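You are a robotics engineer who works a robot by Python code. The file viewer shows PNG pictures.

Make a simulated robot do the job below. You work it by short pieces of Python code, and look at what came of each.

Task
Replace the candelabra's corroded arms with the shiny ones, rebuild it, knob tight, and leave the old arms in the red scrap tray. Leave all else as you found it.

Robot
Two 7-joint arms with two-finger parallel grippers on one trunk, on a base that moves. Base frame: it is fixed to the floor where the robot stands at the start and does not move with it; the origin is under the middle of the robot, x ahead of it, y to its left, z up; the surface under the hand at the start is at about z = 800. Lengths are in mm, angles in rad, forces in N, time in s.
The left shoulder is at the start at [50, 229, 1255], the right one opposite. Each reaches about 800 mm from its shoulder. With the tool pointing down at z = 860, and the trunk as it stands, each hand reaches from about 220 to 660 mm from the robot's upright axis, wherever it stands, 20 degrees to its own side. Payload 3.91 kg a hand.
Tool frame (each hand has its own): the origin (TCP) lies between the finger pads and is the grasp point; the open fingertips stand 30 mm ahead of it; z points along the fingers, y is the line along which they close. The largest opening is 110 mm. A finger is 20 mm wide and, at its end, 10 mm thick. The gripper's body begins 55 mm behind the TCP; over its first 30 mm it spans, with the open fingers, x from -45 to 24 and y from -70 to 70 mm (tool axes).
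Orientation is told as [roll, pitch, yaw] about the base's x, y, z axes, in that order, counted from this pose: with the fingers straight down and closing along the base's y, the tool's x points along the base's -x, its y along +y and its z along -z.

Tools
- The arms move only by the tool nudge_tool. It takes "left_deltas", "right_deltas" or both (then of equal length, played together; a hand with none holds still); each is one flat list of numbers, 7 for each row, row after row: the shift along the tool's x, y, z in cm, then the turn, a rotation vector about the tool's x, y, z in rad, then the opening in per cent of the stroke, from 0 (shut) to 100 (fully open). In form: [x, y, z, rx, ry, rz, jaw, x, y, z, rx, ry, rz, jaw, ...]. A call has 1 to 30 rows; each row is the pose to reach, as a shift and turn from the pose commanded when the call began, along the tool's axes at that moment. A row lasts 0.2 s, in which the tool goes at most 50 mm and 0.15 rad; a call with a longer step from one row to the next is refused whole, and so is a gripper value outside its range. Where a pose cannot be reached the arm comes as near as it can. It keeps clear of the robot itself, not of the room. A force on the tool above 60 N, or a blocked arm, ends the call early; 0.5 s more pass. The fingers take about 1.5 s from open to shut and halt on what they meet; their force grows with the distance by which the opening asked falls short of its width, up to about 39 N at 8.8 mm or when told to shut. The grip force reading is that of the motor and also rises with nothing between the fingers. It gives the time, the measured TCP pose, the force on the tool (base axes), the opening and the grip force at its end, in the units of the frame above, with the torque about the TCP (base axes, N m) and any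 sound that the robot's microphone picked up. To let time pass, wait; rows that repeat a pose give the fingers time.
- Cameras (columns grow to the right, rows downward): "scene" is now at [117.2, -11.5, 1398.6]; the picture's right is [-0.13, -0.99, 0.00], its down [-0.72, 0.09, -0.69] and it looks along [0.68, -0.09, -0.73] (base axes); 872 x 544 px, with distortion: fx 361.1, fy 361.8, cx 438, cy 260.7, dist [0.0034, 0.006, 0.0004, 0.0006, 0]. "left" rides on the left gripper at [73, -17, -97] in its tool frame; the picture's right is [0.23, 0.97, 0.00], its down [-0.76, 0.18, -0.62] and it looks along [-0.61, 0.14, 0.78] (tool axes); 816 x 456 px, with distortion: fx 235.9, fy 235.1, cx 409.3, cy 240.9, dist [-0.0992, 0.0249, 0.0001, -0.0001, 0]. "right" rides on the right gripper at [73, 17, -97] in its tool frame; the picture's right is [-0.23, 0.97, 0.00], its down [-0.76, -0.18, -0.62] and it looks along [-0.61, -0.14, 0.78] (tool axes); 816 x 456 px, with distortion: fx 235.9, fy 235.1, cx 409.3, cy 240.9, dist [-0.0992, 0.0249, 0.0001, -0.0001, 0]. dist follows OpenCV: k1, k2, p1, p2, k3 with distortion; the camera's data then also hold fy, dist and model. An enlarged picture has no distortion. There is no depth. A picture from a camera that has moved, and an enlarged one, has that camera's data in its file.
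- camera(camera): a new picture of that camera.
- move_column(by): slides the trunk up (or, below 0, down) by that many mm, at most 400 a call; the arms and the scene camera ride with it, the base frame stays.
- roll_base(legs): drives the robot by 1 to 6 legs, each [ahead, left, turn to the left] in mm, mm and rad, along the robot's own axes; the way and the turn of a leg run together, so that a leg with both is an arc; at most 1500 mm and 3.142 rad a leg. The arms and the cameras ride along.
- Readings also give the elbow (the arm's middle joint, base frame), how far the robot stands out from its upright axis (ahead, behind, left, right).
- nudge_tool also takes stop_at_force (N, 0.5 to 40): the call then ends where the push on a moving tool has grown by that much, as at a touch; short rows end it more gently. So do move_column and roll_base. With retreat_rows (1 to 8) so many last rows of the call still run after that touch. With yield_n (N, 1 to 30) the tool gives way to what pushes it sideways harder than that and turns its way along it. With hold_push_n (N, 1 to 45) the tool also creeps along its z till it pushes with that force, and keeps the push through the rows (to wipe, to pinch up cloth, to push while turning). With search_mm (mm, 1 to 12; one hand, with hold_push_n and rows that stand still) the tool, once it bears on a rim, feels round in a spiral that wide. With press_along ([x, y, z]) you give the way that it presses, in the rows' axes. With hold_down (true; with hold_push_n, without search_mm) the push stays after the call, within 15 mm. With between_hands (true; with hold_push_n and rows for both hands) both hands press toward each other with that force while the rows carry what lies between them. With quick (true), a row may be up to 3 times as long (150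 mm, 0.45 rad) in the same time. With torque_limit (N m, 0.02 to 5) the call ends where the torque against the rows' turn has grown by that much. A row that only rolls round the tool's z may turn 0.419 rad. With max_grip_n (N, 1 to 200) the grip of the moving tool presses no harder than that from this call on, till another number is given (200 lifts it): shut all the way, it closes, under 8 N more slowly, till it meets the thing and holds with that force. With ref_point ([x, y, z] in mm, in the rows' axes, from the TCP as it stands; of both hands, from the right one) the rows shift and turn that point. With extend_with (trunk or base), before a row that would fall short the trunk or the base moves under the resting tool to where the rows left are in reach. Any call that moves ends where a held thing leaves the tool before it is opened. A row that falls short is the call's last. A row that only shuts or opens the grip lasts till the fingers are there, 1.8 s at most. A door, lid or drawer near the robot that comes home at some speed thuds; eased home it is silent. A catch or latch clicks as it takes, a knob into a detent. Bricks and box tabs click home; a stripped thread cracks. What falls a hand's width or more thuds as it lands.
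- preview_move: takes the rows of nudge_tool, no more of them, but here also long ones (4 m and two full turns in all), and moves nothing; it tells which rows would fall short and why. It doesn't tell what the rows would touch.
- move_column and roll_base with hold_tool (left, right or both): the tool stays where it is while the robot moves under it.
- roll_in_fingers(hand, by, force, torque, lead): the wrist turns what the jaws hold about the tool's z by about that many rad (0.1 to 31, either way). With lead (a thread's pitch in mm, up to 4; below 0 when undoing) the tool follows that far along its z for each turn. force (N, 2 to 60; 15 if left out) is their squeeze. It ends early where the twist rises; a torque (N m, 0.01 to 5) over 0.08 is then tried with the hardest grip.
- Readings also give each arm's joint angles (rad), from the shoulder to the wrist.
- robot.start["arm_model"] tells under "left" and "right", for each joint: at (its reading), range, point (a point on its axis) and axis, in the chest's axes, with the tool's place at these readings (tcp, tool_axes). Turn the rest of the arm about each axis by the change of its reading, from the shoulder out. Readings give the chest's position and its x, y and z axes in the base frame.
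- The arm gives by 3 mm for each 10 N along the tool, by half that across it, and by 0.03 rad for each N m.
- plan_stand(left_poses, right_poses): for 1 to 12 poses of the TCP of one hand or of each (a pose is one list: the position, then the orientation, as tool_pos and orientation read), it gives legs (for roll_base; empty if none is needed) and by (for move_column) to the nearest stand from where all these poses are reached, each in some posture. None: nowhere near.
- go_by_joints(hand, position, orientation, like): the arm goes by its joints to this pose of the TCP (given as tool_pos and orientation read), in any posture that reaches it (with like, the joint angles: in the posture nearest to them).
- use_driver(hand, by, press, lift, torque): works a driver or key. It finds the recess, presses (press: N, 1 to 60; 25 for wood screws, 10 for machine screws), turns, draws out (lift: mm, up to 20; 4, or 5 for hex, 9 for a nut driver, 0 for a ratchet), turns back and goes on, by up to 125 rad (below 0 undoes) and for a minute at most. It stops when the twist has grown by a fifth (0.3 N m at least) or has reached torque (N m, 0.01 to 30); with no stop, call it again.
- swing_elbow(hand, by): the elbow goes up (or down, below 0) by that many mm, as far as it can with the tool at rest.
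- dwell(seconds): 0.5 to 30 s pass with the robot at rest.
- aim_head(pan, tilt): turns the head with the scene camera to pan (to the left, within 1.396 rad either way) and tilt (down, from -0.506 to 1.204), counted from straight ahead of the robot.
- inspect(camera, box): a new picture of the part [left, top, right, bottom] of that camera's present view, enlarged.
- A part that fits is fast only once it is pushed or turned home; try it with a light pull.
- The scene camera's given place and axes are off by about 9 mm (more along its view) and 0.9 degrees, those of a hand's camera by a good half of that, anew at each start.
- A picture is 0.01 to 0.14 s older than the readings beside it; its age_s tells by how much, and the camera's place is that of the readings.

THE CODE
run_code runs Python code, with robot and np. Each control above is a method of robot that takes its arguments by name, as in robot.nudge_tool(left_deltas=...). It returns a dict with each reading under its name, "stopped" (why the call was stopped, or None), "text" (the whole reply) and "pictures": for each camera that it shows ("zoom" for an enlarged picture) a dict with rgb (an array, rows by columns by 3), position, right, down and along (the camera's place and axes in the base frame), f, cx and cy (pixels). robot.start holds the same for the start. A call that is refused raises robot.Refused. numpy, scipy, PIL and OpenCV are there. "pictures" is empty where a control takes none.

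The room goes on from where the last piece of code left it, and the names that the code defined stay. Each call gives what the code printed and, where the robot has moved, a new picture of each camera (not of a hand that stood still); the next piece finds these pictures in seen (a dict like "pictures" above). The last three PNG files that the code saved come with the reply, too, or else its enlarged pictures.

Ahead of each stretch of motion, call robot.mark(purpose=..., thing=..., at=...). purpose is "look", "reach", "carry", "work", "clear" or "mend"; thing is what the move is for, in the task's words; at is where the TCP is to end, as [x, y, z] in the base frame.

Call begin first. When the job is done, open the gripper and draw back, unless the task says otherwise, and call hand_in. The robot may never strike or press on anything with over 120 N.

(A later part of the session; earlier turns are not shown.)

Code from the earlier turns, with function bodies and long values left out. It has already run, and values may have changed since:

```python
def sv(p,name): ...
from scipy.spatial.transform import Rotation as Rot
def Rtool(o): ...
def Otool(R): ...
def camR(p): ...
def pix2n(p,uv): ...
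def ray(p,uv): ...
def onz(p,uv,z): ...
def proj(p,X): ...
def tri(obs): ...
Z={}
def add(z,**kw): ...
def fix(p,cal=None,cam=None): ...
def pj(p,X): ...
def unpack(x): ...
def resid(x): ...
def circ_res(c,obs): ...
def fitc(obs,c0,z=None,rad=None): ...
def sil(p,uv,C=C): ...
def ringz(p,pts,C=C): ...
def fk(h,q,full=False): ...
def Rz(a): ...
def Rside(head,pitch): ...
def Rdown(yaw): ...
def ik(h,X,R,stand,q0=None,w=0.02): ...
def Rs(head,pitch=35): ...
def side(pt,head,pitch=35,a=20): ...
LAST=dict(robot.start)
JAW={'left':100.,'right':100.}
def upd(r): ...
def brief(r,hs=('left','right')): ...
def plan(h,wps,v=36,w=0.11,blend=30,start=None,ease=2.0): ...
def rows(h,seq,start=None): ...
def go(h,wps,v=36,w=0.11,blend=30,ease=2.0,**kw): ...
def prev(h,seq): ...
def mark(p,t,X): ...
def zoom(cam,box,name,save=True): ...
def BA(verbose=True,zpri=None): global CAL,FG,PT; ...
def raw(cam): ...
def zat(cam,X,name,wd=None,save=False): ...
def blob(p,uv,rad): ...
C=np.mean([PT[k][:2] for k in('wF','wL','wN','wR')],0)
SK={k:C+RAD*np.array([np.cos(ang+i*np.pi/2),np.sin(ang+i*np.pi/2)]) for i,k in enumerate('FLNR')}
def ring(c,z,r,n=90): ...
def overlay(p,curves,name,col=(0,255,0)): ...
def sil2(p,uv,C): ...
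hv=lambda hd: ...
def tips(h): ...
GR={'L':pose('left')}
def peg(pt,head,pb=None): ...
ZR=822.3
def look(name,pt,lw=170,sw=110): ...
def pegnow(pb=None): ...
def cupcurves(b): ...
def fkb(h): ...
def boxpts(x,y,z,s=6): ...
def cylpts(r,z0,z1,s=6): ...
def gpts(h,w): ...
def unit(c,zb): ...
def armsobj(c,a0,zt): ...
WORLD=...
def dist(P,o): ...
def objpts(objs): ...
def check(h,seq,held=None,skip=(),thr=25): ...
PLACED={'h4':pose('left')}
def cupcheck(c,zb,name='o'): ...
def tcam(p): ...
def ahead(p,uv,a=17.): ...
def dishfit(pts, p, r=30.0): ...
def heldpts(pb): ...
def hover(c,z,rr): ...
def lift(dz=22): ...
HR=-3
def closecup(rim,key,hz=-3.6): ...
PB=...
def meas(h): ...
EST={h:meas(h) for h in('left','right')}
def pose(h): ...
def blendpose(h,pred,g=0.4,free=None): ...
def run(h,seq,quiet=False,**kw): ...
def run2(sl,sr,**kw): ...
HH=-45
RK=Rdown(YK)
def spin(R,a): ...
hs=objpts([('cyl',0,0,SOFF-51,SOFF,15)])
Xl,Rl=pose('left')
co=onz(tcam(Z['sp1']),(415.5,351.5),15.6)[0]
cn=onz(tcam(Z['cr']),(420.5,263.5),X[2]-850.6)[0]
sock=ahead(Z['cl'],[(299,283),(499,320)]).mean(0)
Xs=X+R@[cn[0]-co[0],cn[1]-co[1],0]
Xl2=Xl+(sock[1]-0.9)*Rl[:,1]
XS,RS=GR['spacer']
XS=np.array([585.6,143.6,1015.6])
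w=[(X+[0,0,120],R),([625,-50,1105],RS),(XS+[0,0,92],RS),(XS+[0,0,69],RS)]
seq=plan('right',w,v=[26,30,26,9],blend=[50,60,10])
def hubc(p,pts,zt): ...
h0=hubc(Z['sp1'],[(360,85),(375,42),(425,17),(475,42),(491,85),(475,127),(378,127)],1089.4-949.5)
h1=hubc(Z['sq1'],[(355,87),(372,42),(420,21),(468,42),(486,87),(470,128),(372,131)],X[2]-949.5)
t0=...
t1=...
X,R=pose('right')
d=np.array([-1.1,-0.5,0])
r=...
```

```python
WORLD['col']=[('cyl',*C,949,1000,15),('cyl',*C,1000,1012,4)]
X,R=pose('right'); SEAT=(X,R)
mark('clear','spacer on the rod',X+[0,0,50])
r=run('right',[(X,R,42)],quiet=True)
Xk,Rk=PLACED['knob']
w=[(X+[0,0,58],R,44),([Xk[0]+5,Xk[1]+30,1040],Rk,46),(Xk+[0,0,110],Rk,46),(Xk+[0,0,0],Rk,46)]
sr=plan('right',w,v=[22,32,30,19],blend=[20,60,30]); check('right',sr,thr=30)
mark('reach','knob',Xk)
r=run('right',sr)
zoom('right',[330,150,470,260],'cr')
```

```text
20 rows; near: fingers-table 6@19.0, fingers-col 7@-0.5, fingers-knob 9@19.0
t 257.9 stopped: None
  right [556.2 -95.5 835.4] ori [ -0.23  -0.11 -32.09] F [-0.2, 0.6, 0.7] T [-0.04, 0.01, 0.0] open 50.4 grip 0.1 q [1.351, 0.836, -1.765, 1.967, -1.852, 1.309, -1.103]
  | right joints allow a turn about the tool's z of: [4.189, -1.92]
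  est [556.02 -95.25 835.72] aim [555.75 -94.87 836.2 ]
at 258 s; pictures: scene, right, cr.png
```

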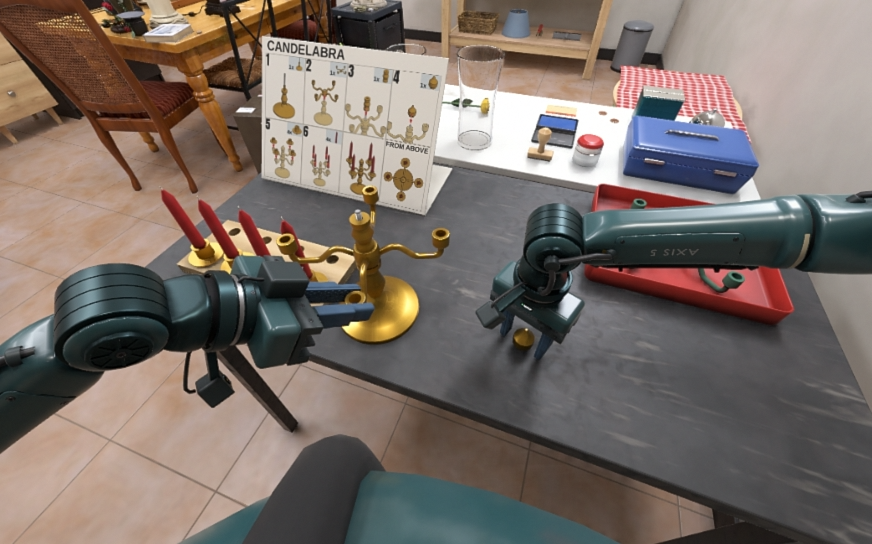

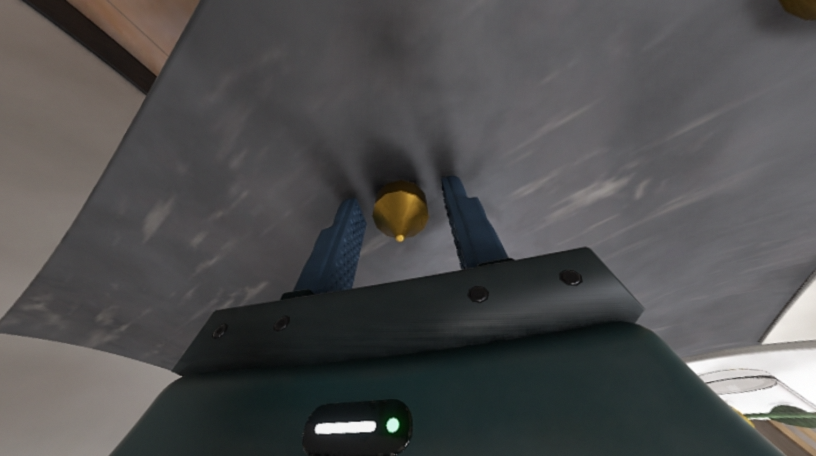

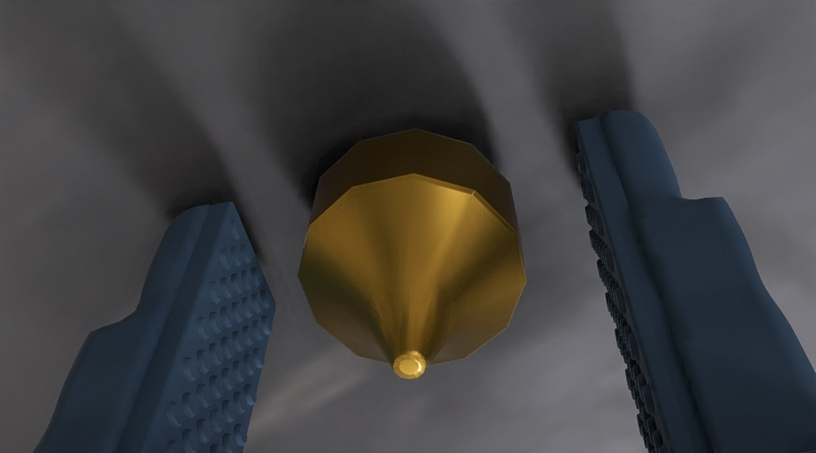

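```python
X,R=pose('right')
co=onz(tcam(Z['cr0']),(413.5,365),1034.8-1041.6)[0]; cn=onz(tcam(Z['cr']),(409,365),X[2]-841.6)[0]; print(co,cn)
Xs=X+R@[cn[0]-co[0],cn[1]-co[1],0]; Xs[2]=835.0
r=run('right',[(Xs,R,40),(Xs,R,0)])
zoom('right',[330,150,470,260],'kh',False)
WORLD.pop('knob'); X,R=pose('right'); KOFF=35.0; hk=objpts([('cyl',0,0,KOFF-42,KOFF,16)])
XK=np.array([585.4,143.4,1012+KOFF+6])
w=[(X+[0,0,130],R),([565,-30,1075],RK),(XK+[0,0,24],RK),(XK,RK)]
seq=plan('right',w,v=[26,30,26,9],blend=[50,60,10]); check('right',seq,hk,thr=40)
if 28<r['right_opening']<33 and r['right_grip_force']>20:
    mark('carry','knob',XK-[0,0,12])
    r=run('right',seq)
    zoom('right',[330,130,470,240],'kq1'); zat('scene',[*C,1015],'kq2',90,True)
```

```text
[ 0.59  0.3  -6.8 ] [ 0.03 -0.43 -5.88]
t 258.6 stopped: None
  right [556.4 -96.  836.1] ori [ -0.23  -0.11 -32.09] F [0.2, -0.2, -0.2] T [0.01, -0.04, 0.02] open 31.2 grip 39.2 q [1.351, 0.84, -1.765, 1.969, -1.852, 1.309, -1.105]
  | right joints allow a turn about the tool's z of: [4.189, -1.92]
  est [556.2  -96.11 835.38] aim [556.1  -96.16 835.  ]
20 rows; near: held-table 4@-0.5, fingers-table 9@-0.5, held-col 12@19.0, fingers-col 14@19.0
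t 262.9 stopped: None
  right [ 585.4  143.5 1052.9] ori [ -0.29  -0.11 -32.54] F [0.1, -0.6, -1.4] T [-0.03, 0.0, 0.01] open 31.4 grip 38.9 q [1.742, 0.082, -1.543, 1.246, -1.422, 1.669, -1.105]
  | right joints allow a turn about the tool's z of: [4.189, -1.92]
  est [ 585.4   143.46 1052.94] aim [ 585.4  143.4 1053. ]
at 263 s; pictures: scene, right, kq1.png, kq2.png
```

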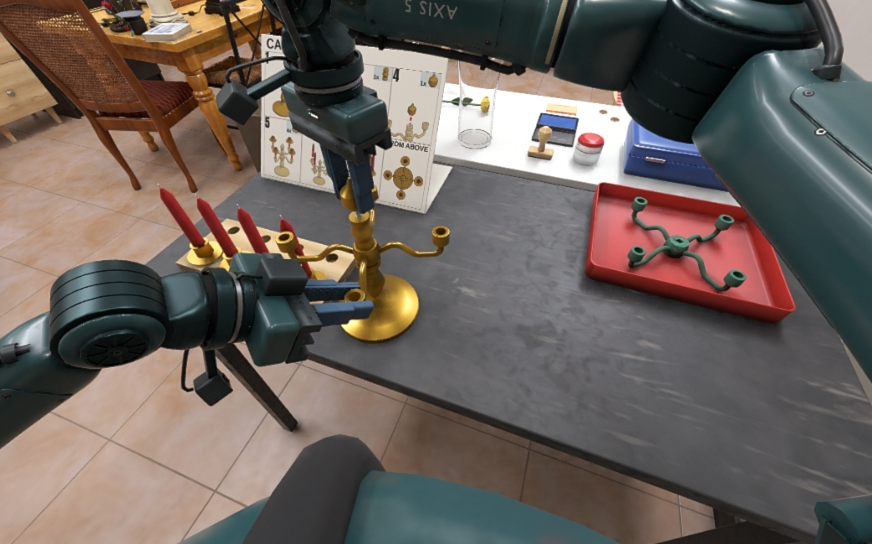

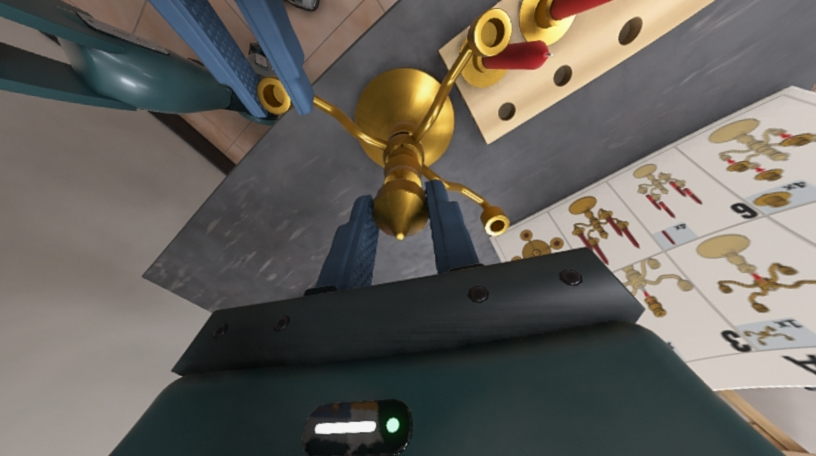

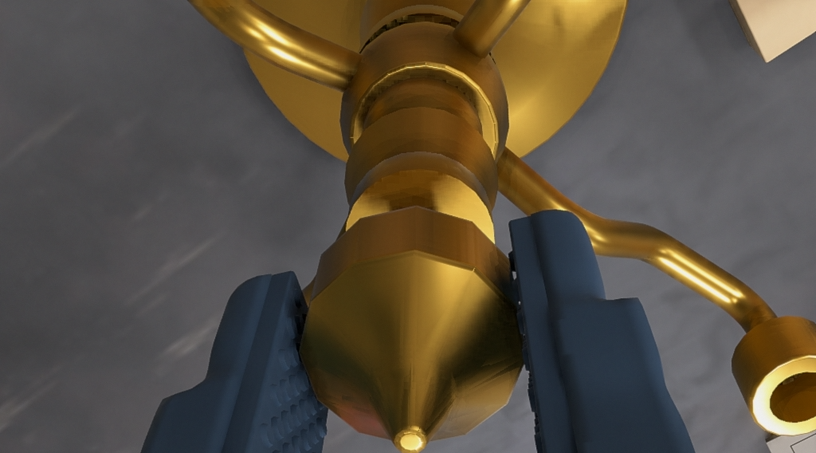

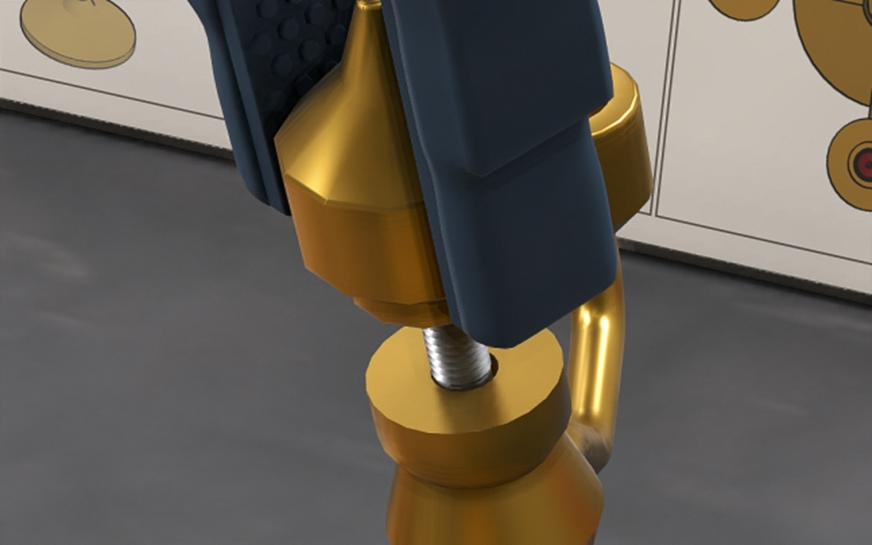

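```python
X,R=pose('right'); q=tcam(Z['kq1'])
sp=fitc([(q,[(347,228),(365,190),(420,169),(470,188),(493,228)])],[0,0,53,13],z=X[2]-1000,rad=13.0); print('spacer',sp)
V=[(415,252),(474,270),(517,308),(526,352),(510,400),(463,434),(361,434),(318,400),(301,352),(312,302),(355,267)]
for zt in(12,13): print('knob',fitc([(q,V)],[0,0,zt,15.8],z=zt),onz(q,(410,440),zt-19))
p=fix(Z['kq2']); p0=fix(Z['kn0'])
print('tip now',sil2(p,(370,4),C),'rod foot',sil2(p,(462,372),C),'left edge',sil2(p,(284,170),C),sil2(p,(305,268),C))
print('tip then',sil2(p0,(396,105),C),'left edge',sil2(p0,(311,268),C),sil2(p0,(336,368),C),'rod foot then',sil2(fix(Z['kn3']),(456,372),C))
```

```text
spacer (array([-0.59,  0.23, 52.94, 13.  ]), np.float64(0.08872693071948697))
knob (array([ 1.93,  0.36, 12.  , 15.58]), np.float64(0.1511717585914839)) [[ 1.83  0.2  -7.  ]]
knob (array([ 1.33,  0.18, 13.  , 15.72]), np.float64(0.1525432131230574)) [[ 1.09 -0.01 -6.  ]]
tip now (np.float64(1.8387827009442281), np.float64(1056.869117769233)) rod foot (np.float64(0.3932252541030633), np.float64(999.0030525428031)) left edge (np.float64(16.42669548478496), np.float64(1035.885836787143)) (np.float64(16.855940002106582), np.float64(1020.6843989216575))
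tip then (np.float64(0.8374460964867757), np.float64(1041.6183650949793)) left edge (np.float64(15.511415530273641), np.float64(1020.18416852364)) (np.float64(15.495364498123713), np.float64(1003.8542894310972)) rod foot then (np.float64(0.6651289007999205), np.float64(999.1116006583951))
at 263 s; pictures: none, as the robot has not moved
```

```python
X,R=pose('right'); d=R@[-1.45,0.2,0]
r=go('right',[(X+d+[0,0,-2.5],R),(X+d+[0,0,-19],R)],v=[3,3.5],blend=1.2,stop_at_force=4)
zoom('right',[330,130,470,240],'kq1'); zat('scene',[*C,1015],'kq2',90,True)
```

```text
t 264.7 stopped: stopped in row 7 (right hand): the force on the tool changed by as much as was asked; the commanded pose now lies on the row's line, as far along as the tool got
  right [ 587.   143.2 1040.5] ori [ -0.29  -0.06 -32.54] F [0.6, 0.5, 0.1] T [0.03, 0.1, 0.01] open 31.4 grip 39.2 q [1.721, 0.086, -1.555, 1.253, -1.436, 1.648, -1.105]
  | right joints allow a turn about the tool's z of: [4.189, -1.92]
  | stopped in row 7 (right hand): the force on the tool changed by as much as was asked; the commanded pose now lies on the row's line, as far along as the tool got
  est [ 586.82  142.97 1040.5 ] aim [ 586.73  142.85 1033.94]
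at 265 s; pictures: scene, right, kq1.png, kq2.png
```

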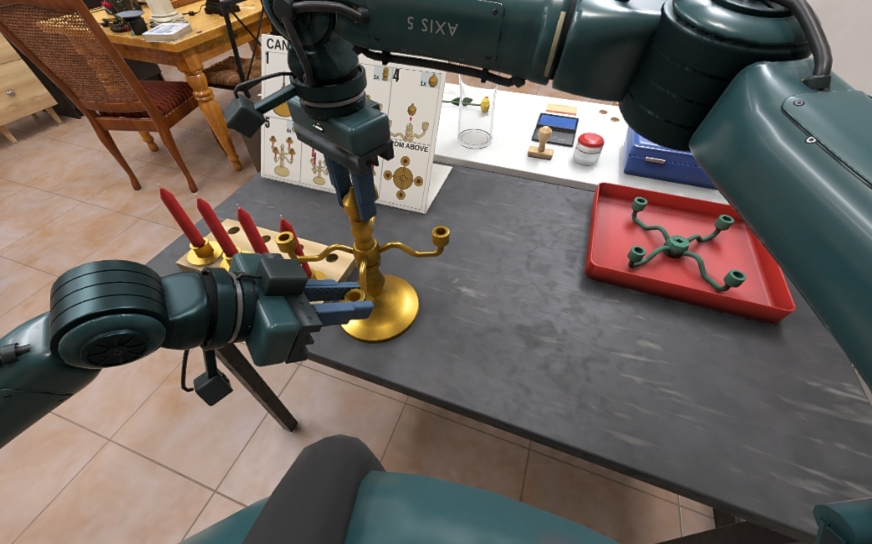

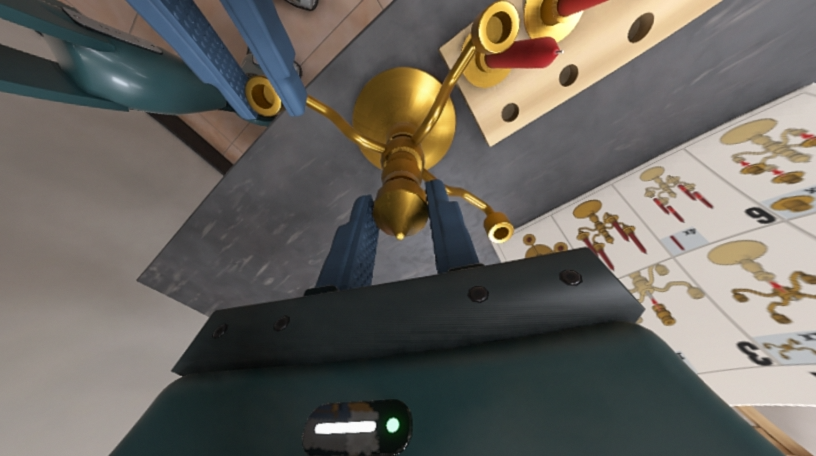

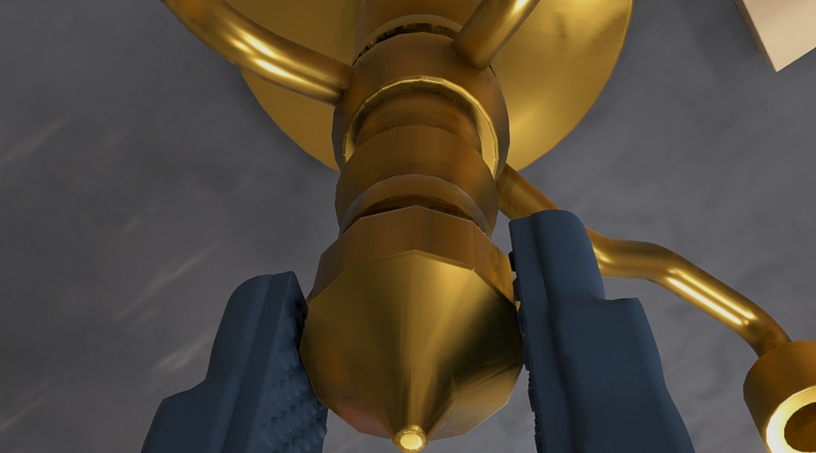

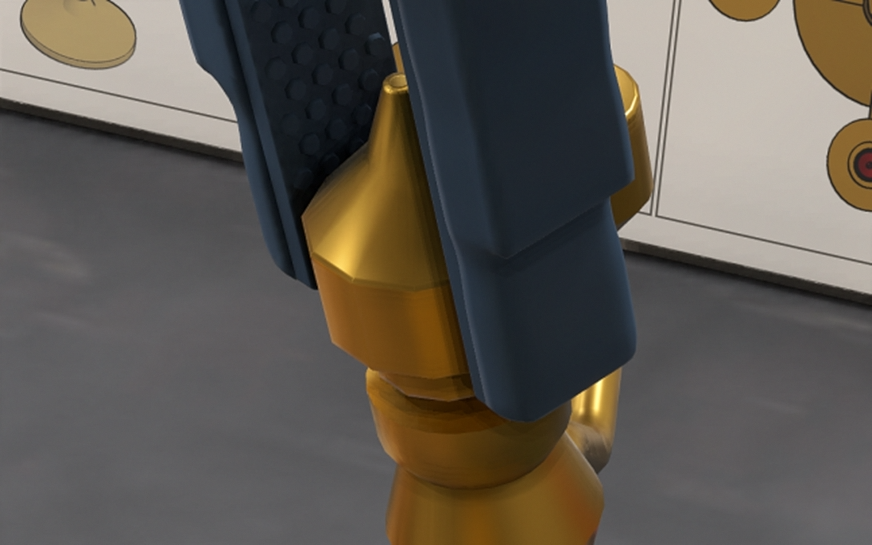

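```python
X,R=pose('right'); AX=X+R@[0.8,0,0]
mark('work','knob',[AX[0],AX[1],1036])
seq=[(AX-spin(R,a)@[0.8,0,0],spin(R,a),0) for a in 1.4*np.array([.04,.12,.22,.32,.42,.52,.62,.72,.82,.91,.97,1.0])]
r=run('right',seq,hold_push_n=4,torque_limit=0.3); brief(r,('left',))
zat('scene',[*C,1015],'kq2',90,True); zoom('right',[330,130,470,240],'kq1')
```

```text
t 267.4 stopped: None
  right [ 586.   141.7 1039.5] ori [  -0.29    0.11 -112.93] F [-0.8, 3.4, 2.2] T [-0.02, -0.04, 0.05] open 31.4 grip 39.3 q [1.749, 0.094, -1.599, 1.264, -1.395, 1.609, 0.295]
  | right joints allow a turn about the tool's z of: [2.793, -3.316]
  est [ 586.   141.7 1039.5] aim [ 585.84  142.66 1040.5 ]
t 267.4 stopped: None
  left [473.1 133.2 971.7] head -45.3 pitch 35.0 roll -0.1 F [-0.1, -1.2, 0.7] T [-0.01, 0.01, -0.05] open 23.4 grip 39.1 q [0.541, 0.803, -0.752, 2.36, 0.983, -1.014, 0.087]
  | right joints allow a turn about the tool's z of: [2.793, -3.316]
at 267 s; pictures: scene, right, kq2.png, kq1.png
```

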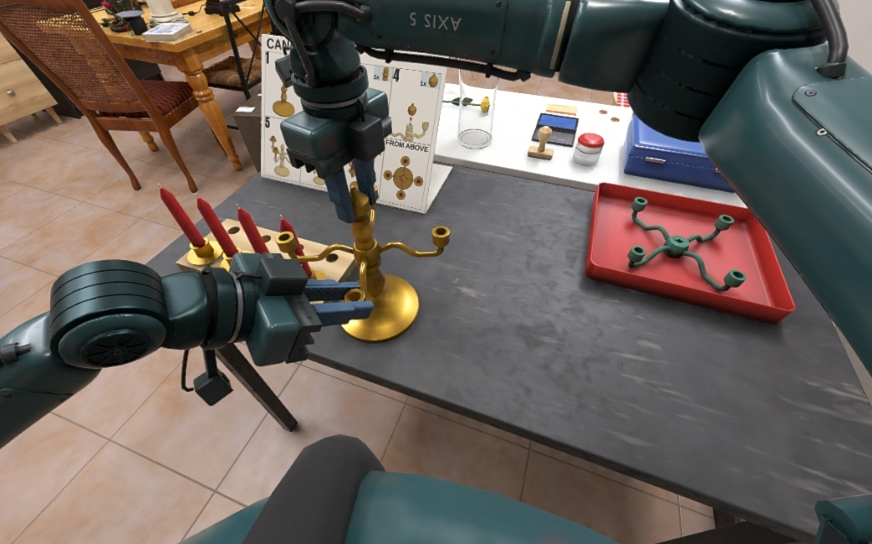

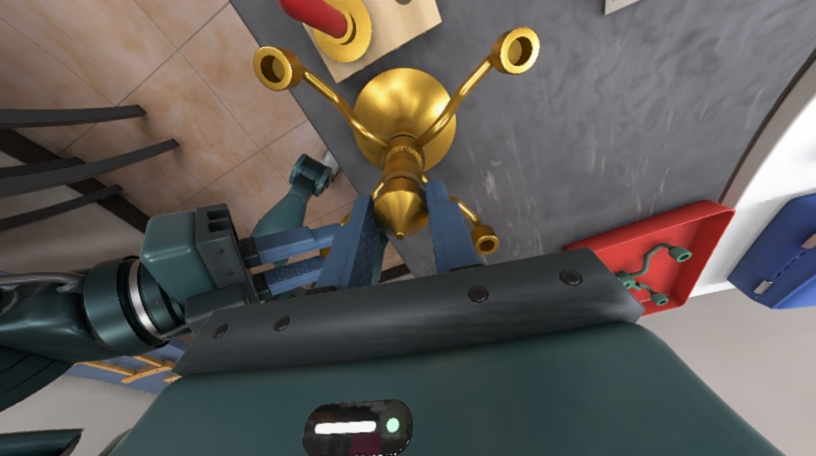

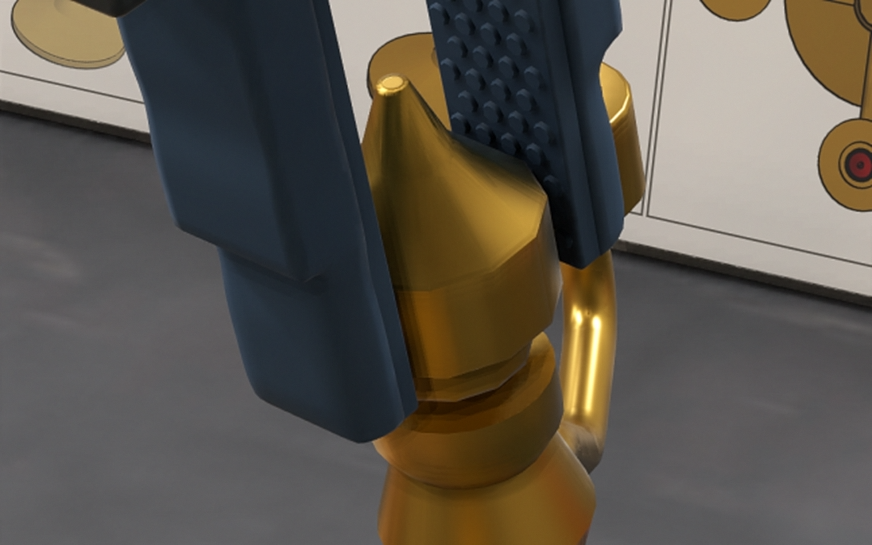

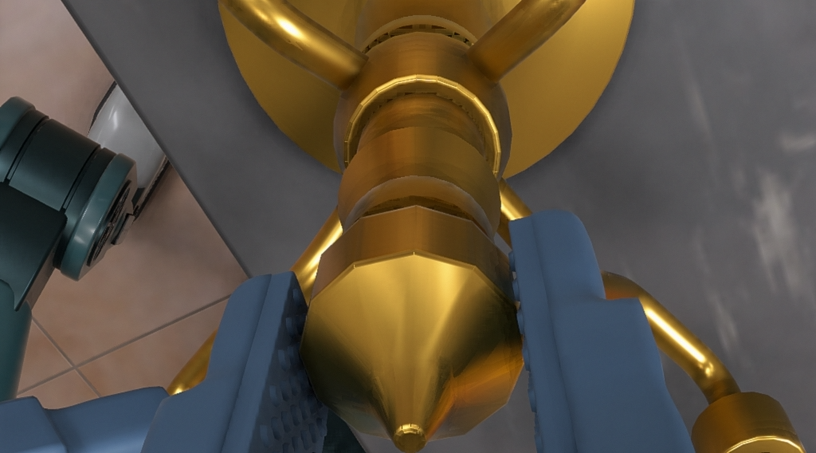

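```python
X,R=pose('right'); Xc=np.array([585.7,142.9,1039.8]); Rc=Rdown(-112.9)
r=run('right',[(X,R,36),(Xc,Rc,36)])
r=upd(robot.roll_in_fingers(hand='right',by=28,force=20,lead=1.25,torque=0.7)); brief(r)
EST['right']=meas('right'); JAW['right']=r['right_opening']/1.1 if r['right_grip_force']<3 else 0.
s1=zat('scene',[*C,1015],'kq2',90,True); zoom('right',[330,130,470,240],'kq1'); zoom('left',[460,170,560,290],'kq3')
```

```text
t 269.4 stopped: None
  right [ 586.   143.3 1038.1] ori [   0.06   -0.4  -112.99] F [0.2, -0.3, -1.3] T [0.01, 0.03, -0.02] open 39.3 grip 0.1 q [1.749, 0.084, -1.604, 1.257, -1.395, 1.614, 0.297]
  | right joints allow a turn about the tool's z of: [2.793, -3.316]
  est [ 585.81  143.04 1039.2 ] aim [ 585.7  142.9 1039.8]
t 337.1 stopped: it turns too hard, or the strokes slip, at about 0.65 N m
  left [473.1 133.1 971.8] head -45.4 pitch 34.9 roll -0.1 F [-1.0, 0.8, -0.1] T [0.13, 0.13, 0.01] open 23.4 grip 38.7 q [0.539, 0.805, -0.752, 2.36, 0.983, -1.014, 0.087]
  right [ 586.4  144.1 1035.4] ori [  0.17   0.17 136.59] F [0.2, 0.1, 0.5] T [0.0, -0.01, -0.04] open 48.8 grip 0.0 q [1.731, 0.087, -1.585, 1.257, -1.417, 1.625, 2.225]
  | fingers rolled: 17.453
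  | strokes: 8
  | stopped: it turns too hard, or the strokes slip, at about 0.65 N m
at 337 s; pictures: scene, right, kq2.png, kq1.png, kq3.png
```

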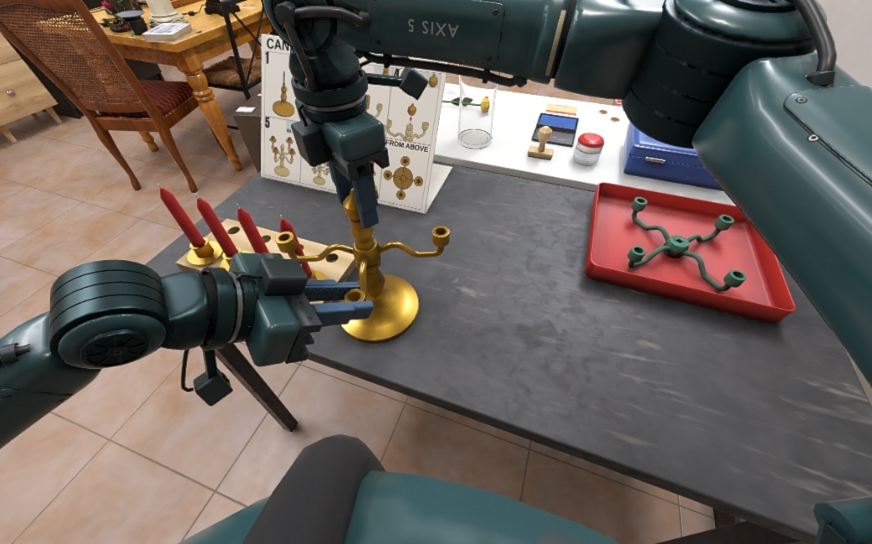

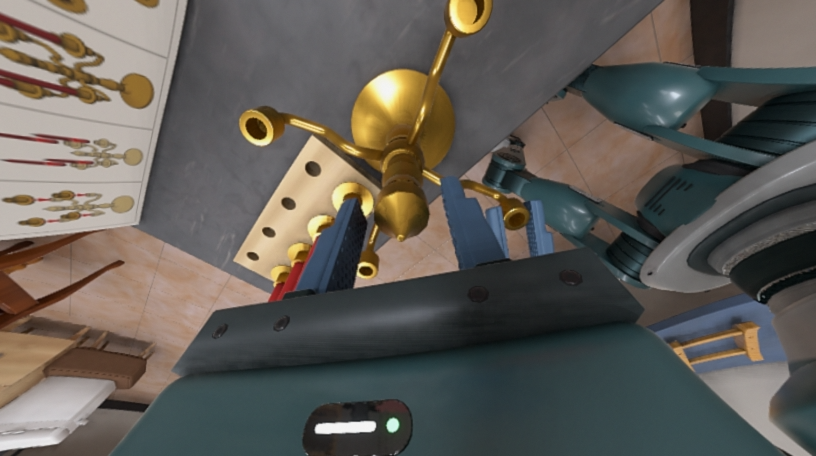

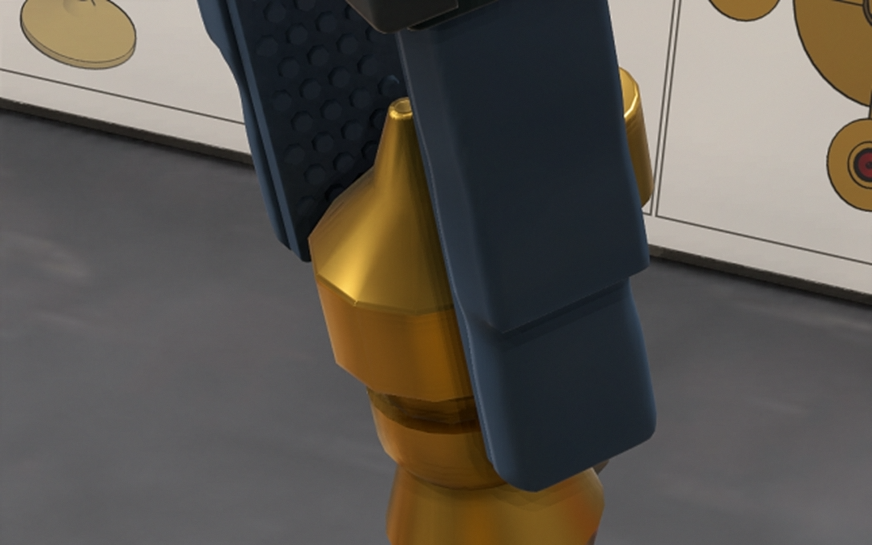

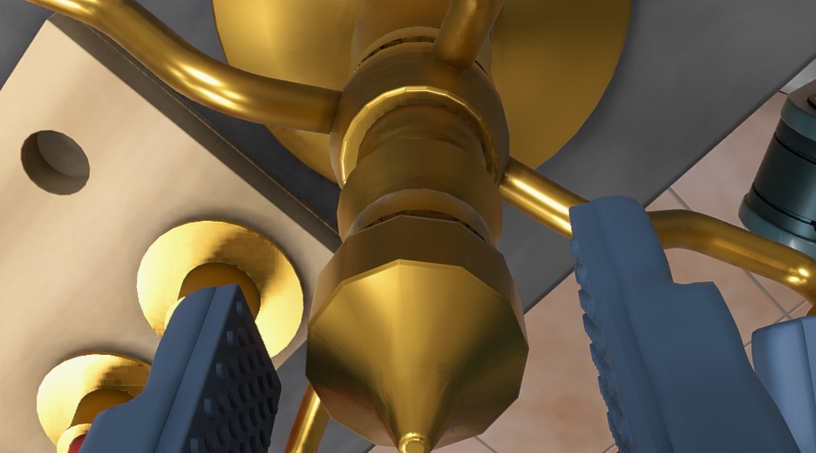

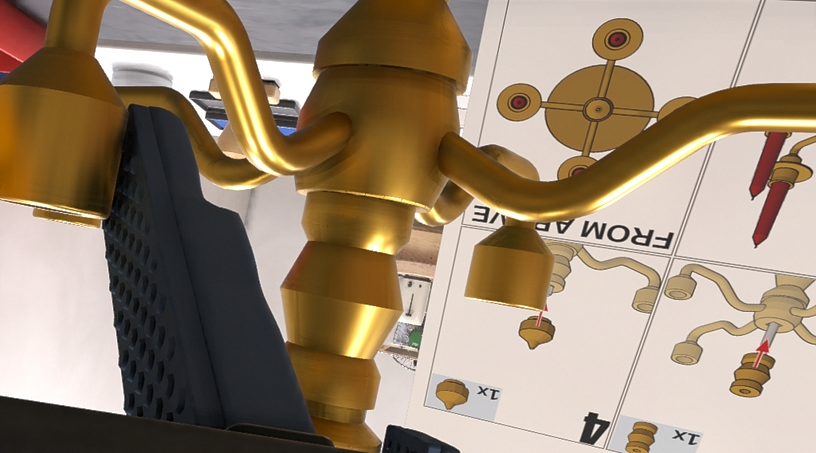

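```python
WORLD['col']=[('cyl',*C,949,1042,16)]
X,R=pose('right'); Xl,Rl=pose('left')
wr=[(X+[0,0,85],R,44),([620,-135,1170],Rdown(100),60)]
sr=plan('right',wr,v=[22,30],blend=30); check('right',sr,thr=30); prev('right',sr)
Xp,Rp=PLACED['h2']; Xp=Xp+[0,0,2.0]
wl=[(Xl-50*hv(HH)+[0,0,2],Rl,42),side([470,280,915],-32)+(42,),(Xp-65*hv(-14)+[0,0,10],Rp,42),(Xp,Rp,42)]
JAW['left']=40.; sl=[(Xl,Rl,40)]*4+plan('left',wl,v=[22,30,28,15],blend=[25,50,30]); check('left',sl); prev('left',sl); JAW['left']=0.
```

```text
16 rows; near: fingers-col 8@1.5
16 rows: every row is in reach
21 rows; near: fingers-h2 4@20.0, fingers-new 10@-0.5, fingers-rack 11@20.0, fingers-h3 11@19.0, fingers-h1 11@20.0
21 rows: every row is in reach
at 337 s; pictures: scene
```

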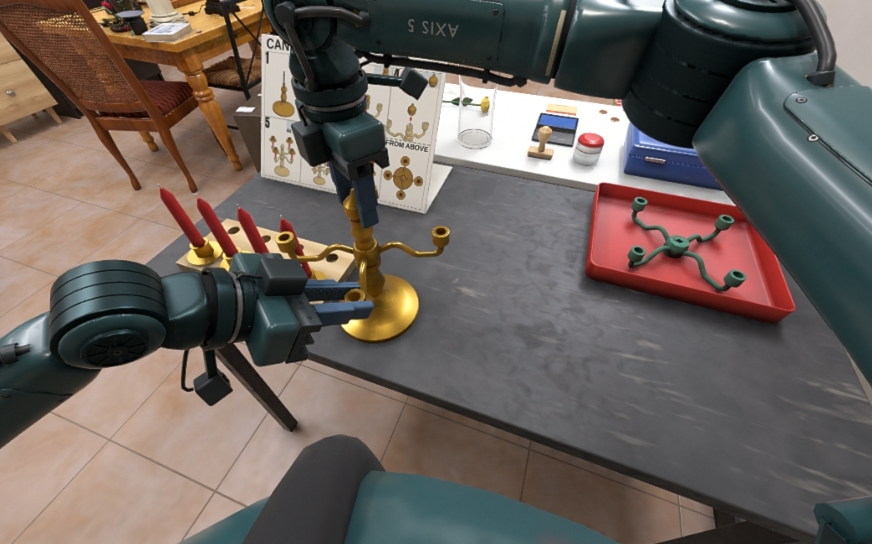

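```python
def qrate(h,seq,show=True):
    q=np.array(LAST[h+'_joint angles'],float); A=np.array(LAST['chest axes']).T; c=np.array(LAST['chest position'])
    T0,R_=fk(h,q); X0,R0_=pose(h); off=A.T@(X0-c)-T0; mx=[]
    for X,R,_ in seq:
        q0=q.copy(); Xc=A.T@(X-c)-off; Rc=A.T@R
        for it in range(4):
            T,Rt=fk(h,q); J=np.zeros((6,7))
            for i in range(7):
                dq=q.copy(); dq[i]+=1e-4; T2,R2=fk(h,dq); J[:,i]=np.r_[(T2-T)/200,Rot.from_matrix(R2@Rt.T).as_rotvec()]/1e-4
            q=q+np.linalg.pinv(J,1e-3)@np.r_[(Xc-T)/200,Rot.from_matrix(Rc@Rt.T).as_rotvec()]
        mx.append(np.abs(q-q0)[:6].max())
    if show: print(h,'joint step/row',np.round(mx,2))
    return max(mx)
a=qrate('left',sl); b=qrate('right',sr)
if max(a,b)<0.2:
    mark('reach','cup with its candle for the right socket',Xp)
    r=run2(sl,sr)
    cupcheck(PT['h2'],807.5)
```

```text
left joint step/row [0.   0.   0.   0.   0.02 0.07 0.1  0.1  0.09 0.09 0.07 0.07 0.08 0.08 0.08 0.08 0.05 0.05 0.05 0.03 0.01]
right joint step/row [0.01 0.02 0.03 0.03 0.03 0.08 0.09 0.08 0.08 0.08 0.08 0.08 0.07 0.07 0.05 0.02]
t 341.6 stopped: None
  left [595.3 338.5 859.1] head -14.2 pitch 35.0 roll 0.0 F [0.1, -0.5, 0.0] T [0.0, 0.02, 0.0] open 46.5 grip 0.2 q [0.443, 0.805, -0.646, 1.735, 0.873, -0.667, 0.023]
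  right [ 619.9 -136.  1170.4] ori [ 0.17  0.06 99.75] F [0.3, -0.1, 0.7] T [0.0, 0.02, -0.02] open 65.6 grip 0.0 q [2.152, 0.845, -1.719, 1.663, -1.159, 1.826, 2.538]
  | left joints allow a turn about the tool's z of: [5.411, -3.84]
  | right joints allow a turn about the tool's z of: [0.524, -5.585]
  est [595.23 339.27 858.78] [ 619.94 -135.6  1170.24] aim [595.12 340.43 858.3 ] [ 620. -135. 1170.]
model cup ahead 15.9 left 0.6
at 342 s; pictures: scene, right, left, ol.png, os.png
```

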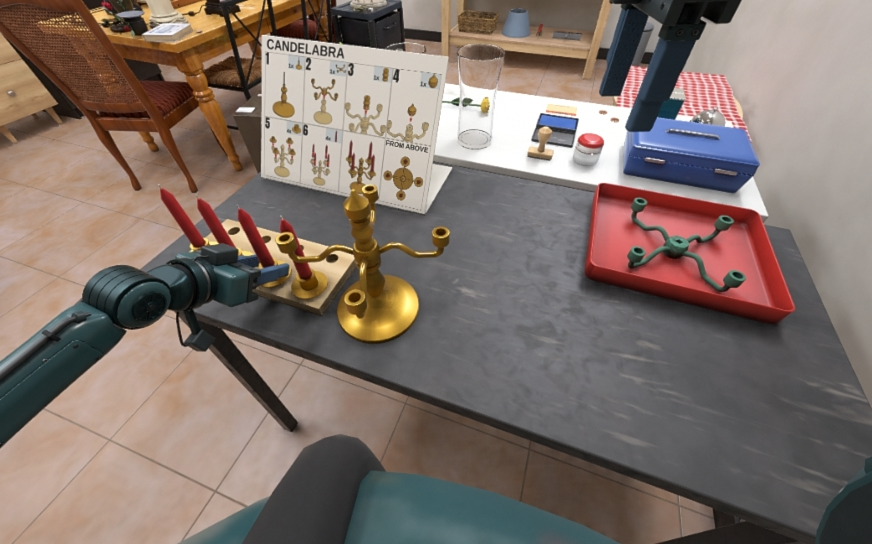

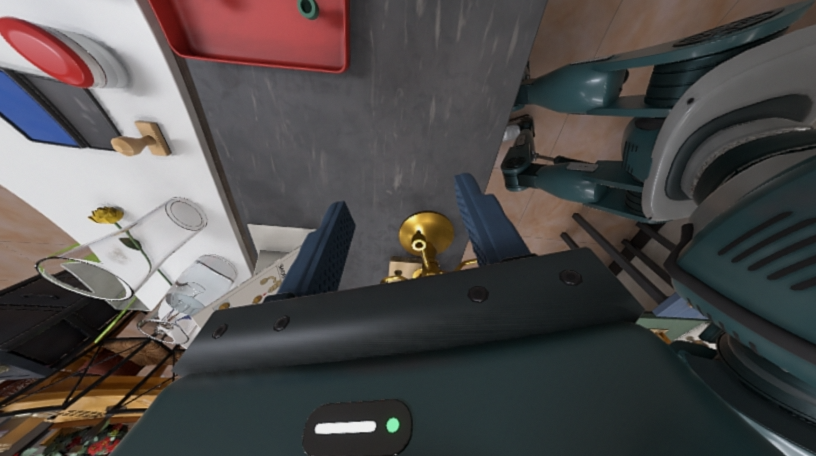

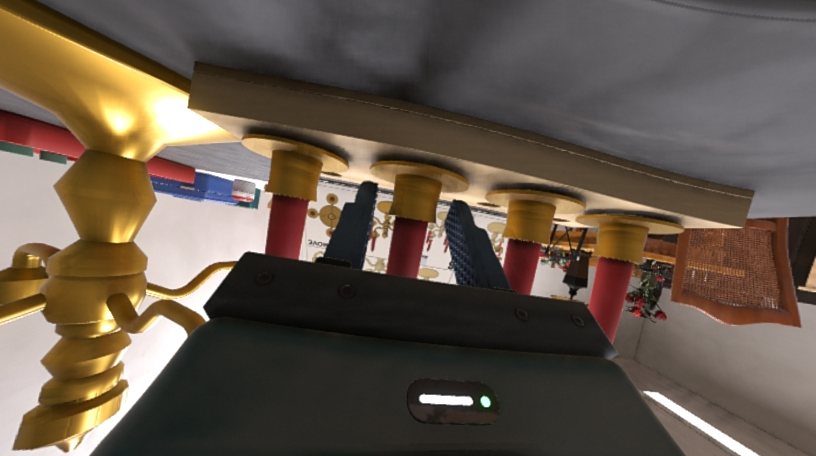

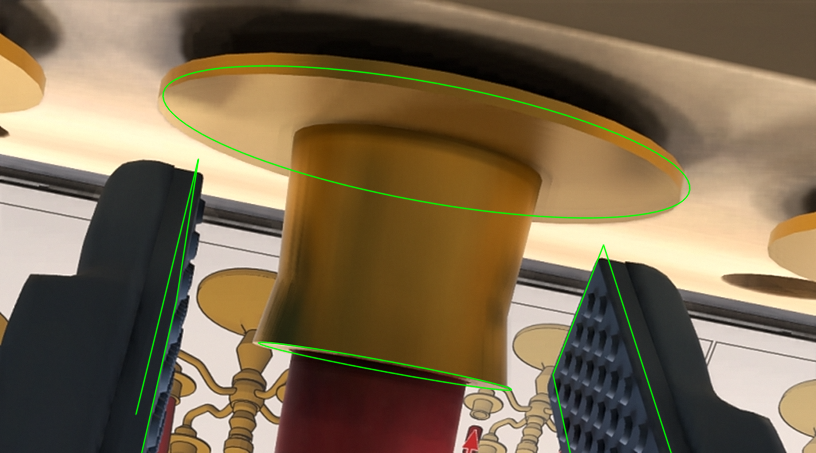

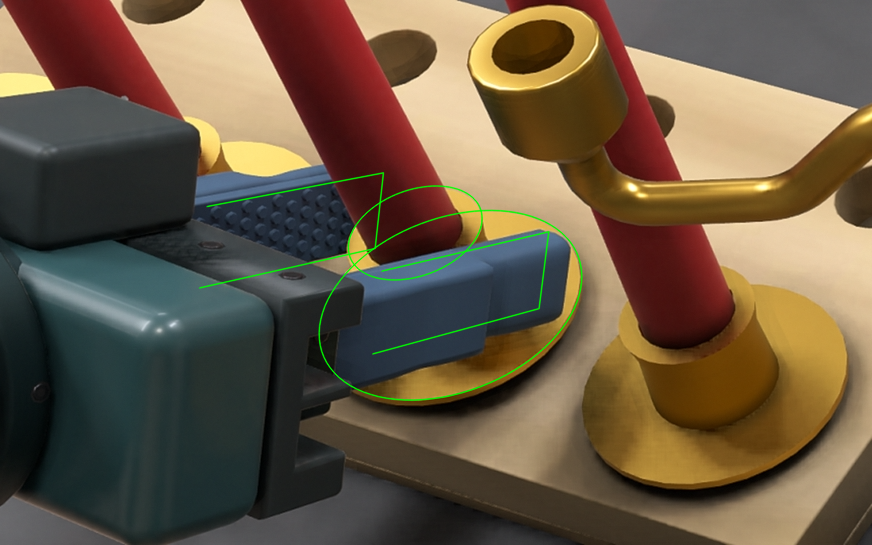

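```python
b=zoom('scene',[270,175,460,320],'hubS2')
overlay(b,[ring(SK[k],968.3,7.25) for k in 'FLNR'],'os2'); overlay(Z['hubS'],[ring(SK[k],968.3,7.25) for k in 'FLNR'],'os1')
r=closecup([(254,342),(507,390)],'h2')
mark('carry','cup with its candle to the right socket',peg([*SK['R'],953],HR)[0])
if 24<r['left_opening']<30:
    r=lift(); WORLD.pop('h2')
    a=zat('left',pegnow()+[0,0,10],'kl',150); overlay(a,[ring(pegnow(),pegnow()[2]+20.8,30),ring(pegnow(),pegnow()[2]+2,6.8),ring(PT['h2'],ZR,7.9)],'ol')
    w=[peg([*PT['h2'][:2],ZR+55],-14),peg([570,345,955],-16),peg([505,250,1005],-20),peg([505,90,1008],-12),peg([585,42,1005],-3),peg([*SK['R'],990],HR),peg([*SK['R'],976],HR)]
    seq=plan('left',w,v=[22,30,30,30,26,14,8],blend=[30,40,60,50,14,7]); check('left',seq,heldpts(PB)); prev('left',seq); qrate('left',seq)
```

```text
dy -0.03059665034609793 rim width 30.534057215418187 dz -2.7798935057349303
t 342.3 stopped: None
  left [595.4 340.4 855.7] head -14.2 pitch 35.0 roll 0.1 F [-0.1, 0.9, 0.7] T [-0.05, -0.01, -0.01] open 27.2 grip 39.0 q [0.44, 0.801, -0.648, 1.728, 0.873, -0.658, 0.019]
  | left joints allow a turn about the tool's z of: [5.411, -3.84]
  est [595.28 339.65 855.9 ] aim [595.22 339.24 856.  ]
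t 343.9 stopped: None
  left [595.6 340.5 877.8] head -14.3 pitch 35.1 roll 0.0 F [0.5, 0.6, -1.4] T [0.01, 0.08, -0.01] open 27.1 grip 38.6 q [0.464, 0.82, -0.632, 1.772, 0.881, -0.71, 0.045]
  | left joints allow a turn about the tool's z of: [5.411, -3.84]
  est [595.39 339.95 877.86] aim [595.28 339.65 877.9 ]
24 rows; near: held-new 8@23.0, held-rack 10@-0.5
24 rows: every row is in reach
left joint step/row [0.01 0.04 0.05 0.06 0.06 0.07 0.09 0.09 0.08 0.07 0.11 0.13 0.12 0.12 0.12 0.11 0.09 0.1  0.1  0.06 0.04 0.03 0.01 0.  ]
at 344 s; pictures: scene, left, os2.png, os1.png, ol.png
```

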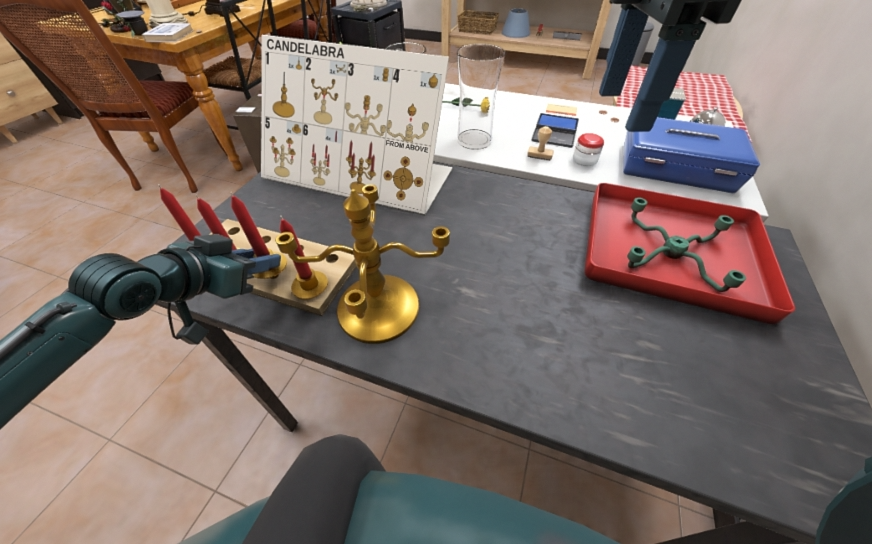

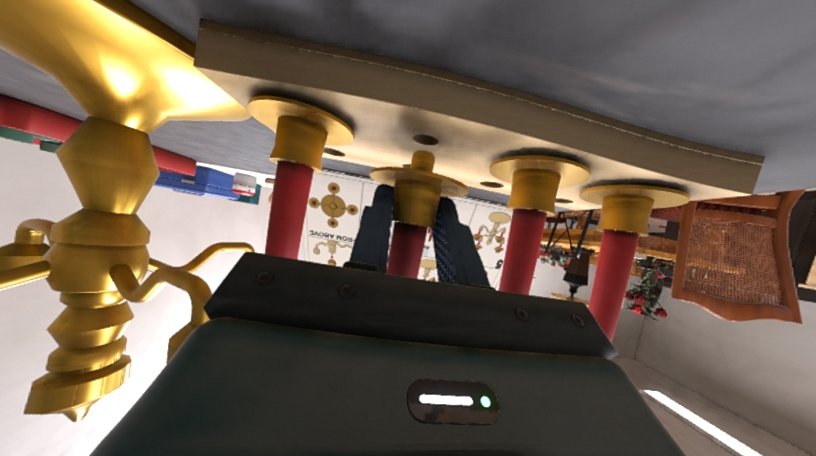

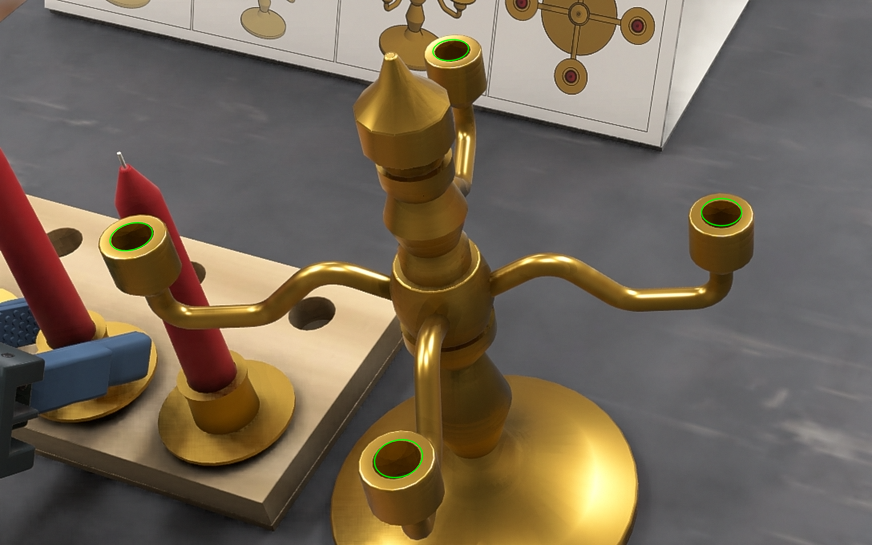

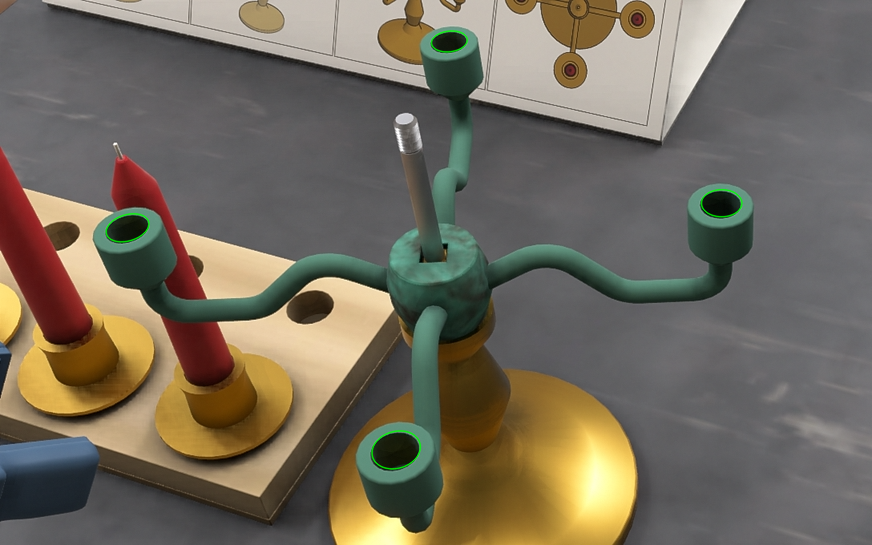

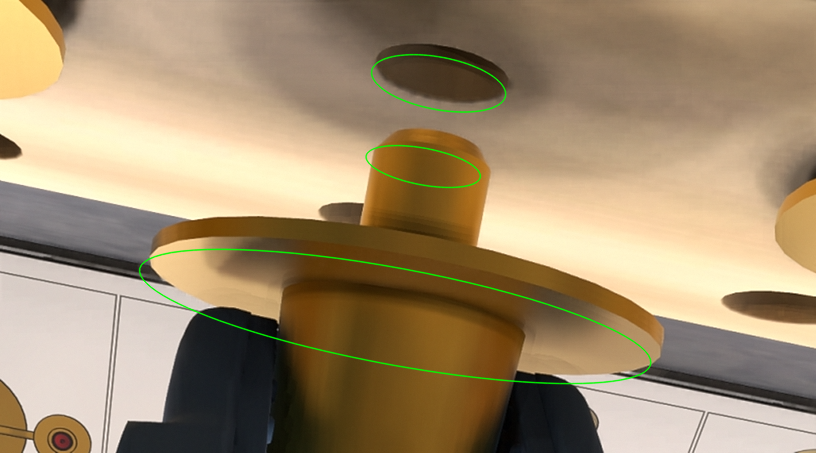

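```python
r=run('left',seq); hover(SK['R'],968.3,7.25)
b=pegnow(); a=zat('right',[*SK['R'],975],'kr',70); overlay(a,[ring(b,b[2]+20.8,30),ring(SK['R'],968.3,11.7),ring(SK['R'],951,11.7)],'or')
```

```text
t 349.0 stopped: None
  left [ 591.2   42.5 1025. ] head -3.5 pitch 34.7 roll -0.4 F [0.4, 0.0, -1.1] T [0.01, -0.01, -0.01] open 27.1 grip 39.1 q [0.953, 0.126, -1.105, 2.002, 0.199, -1.634, 0.955]
  | left joints allow a turn about the tool's z of: [5.585, -1.745]
  est [ 591.7    42.17 1024.68] aim [ 592.46   41.67 1024.2 ]
peg by model [608.46  41.16 976.51] hole [609.13  40.79]
at 349 s; pictures: scene, left, ol.png, os.png, or.png
```

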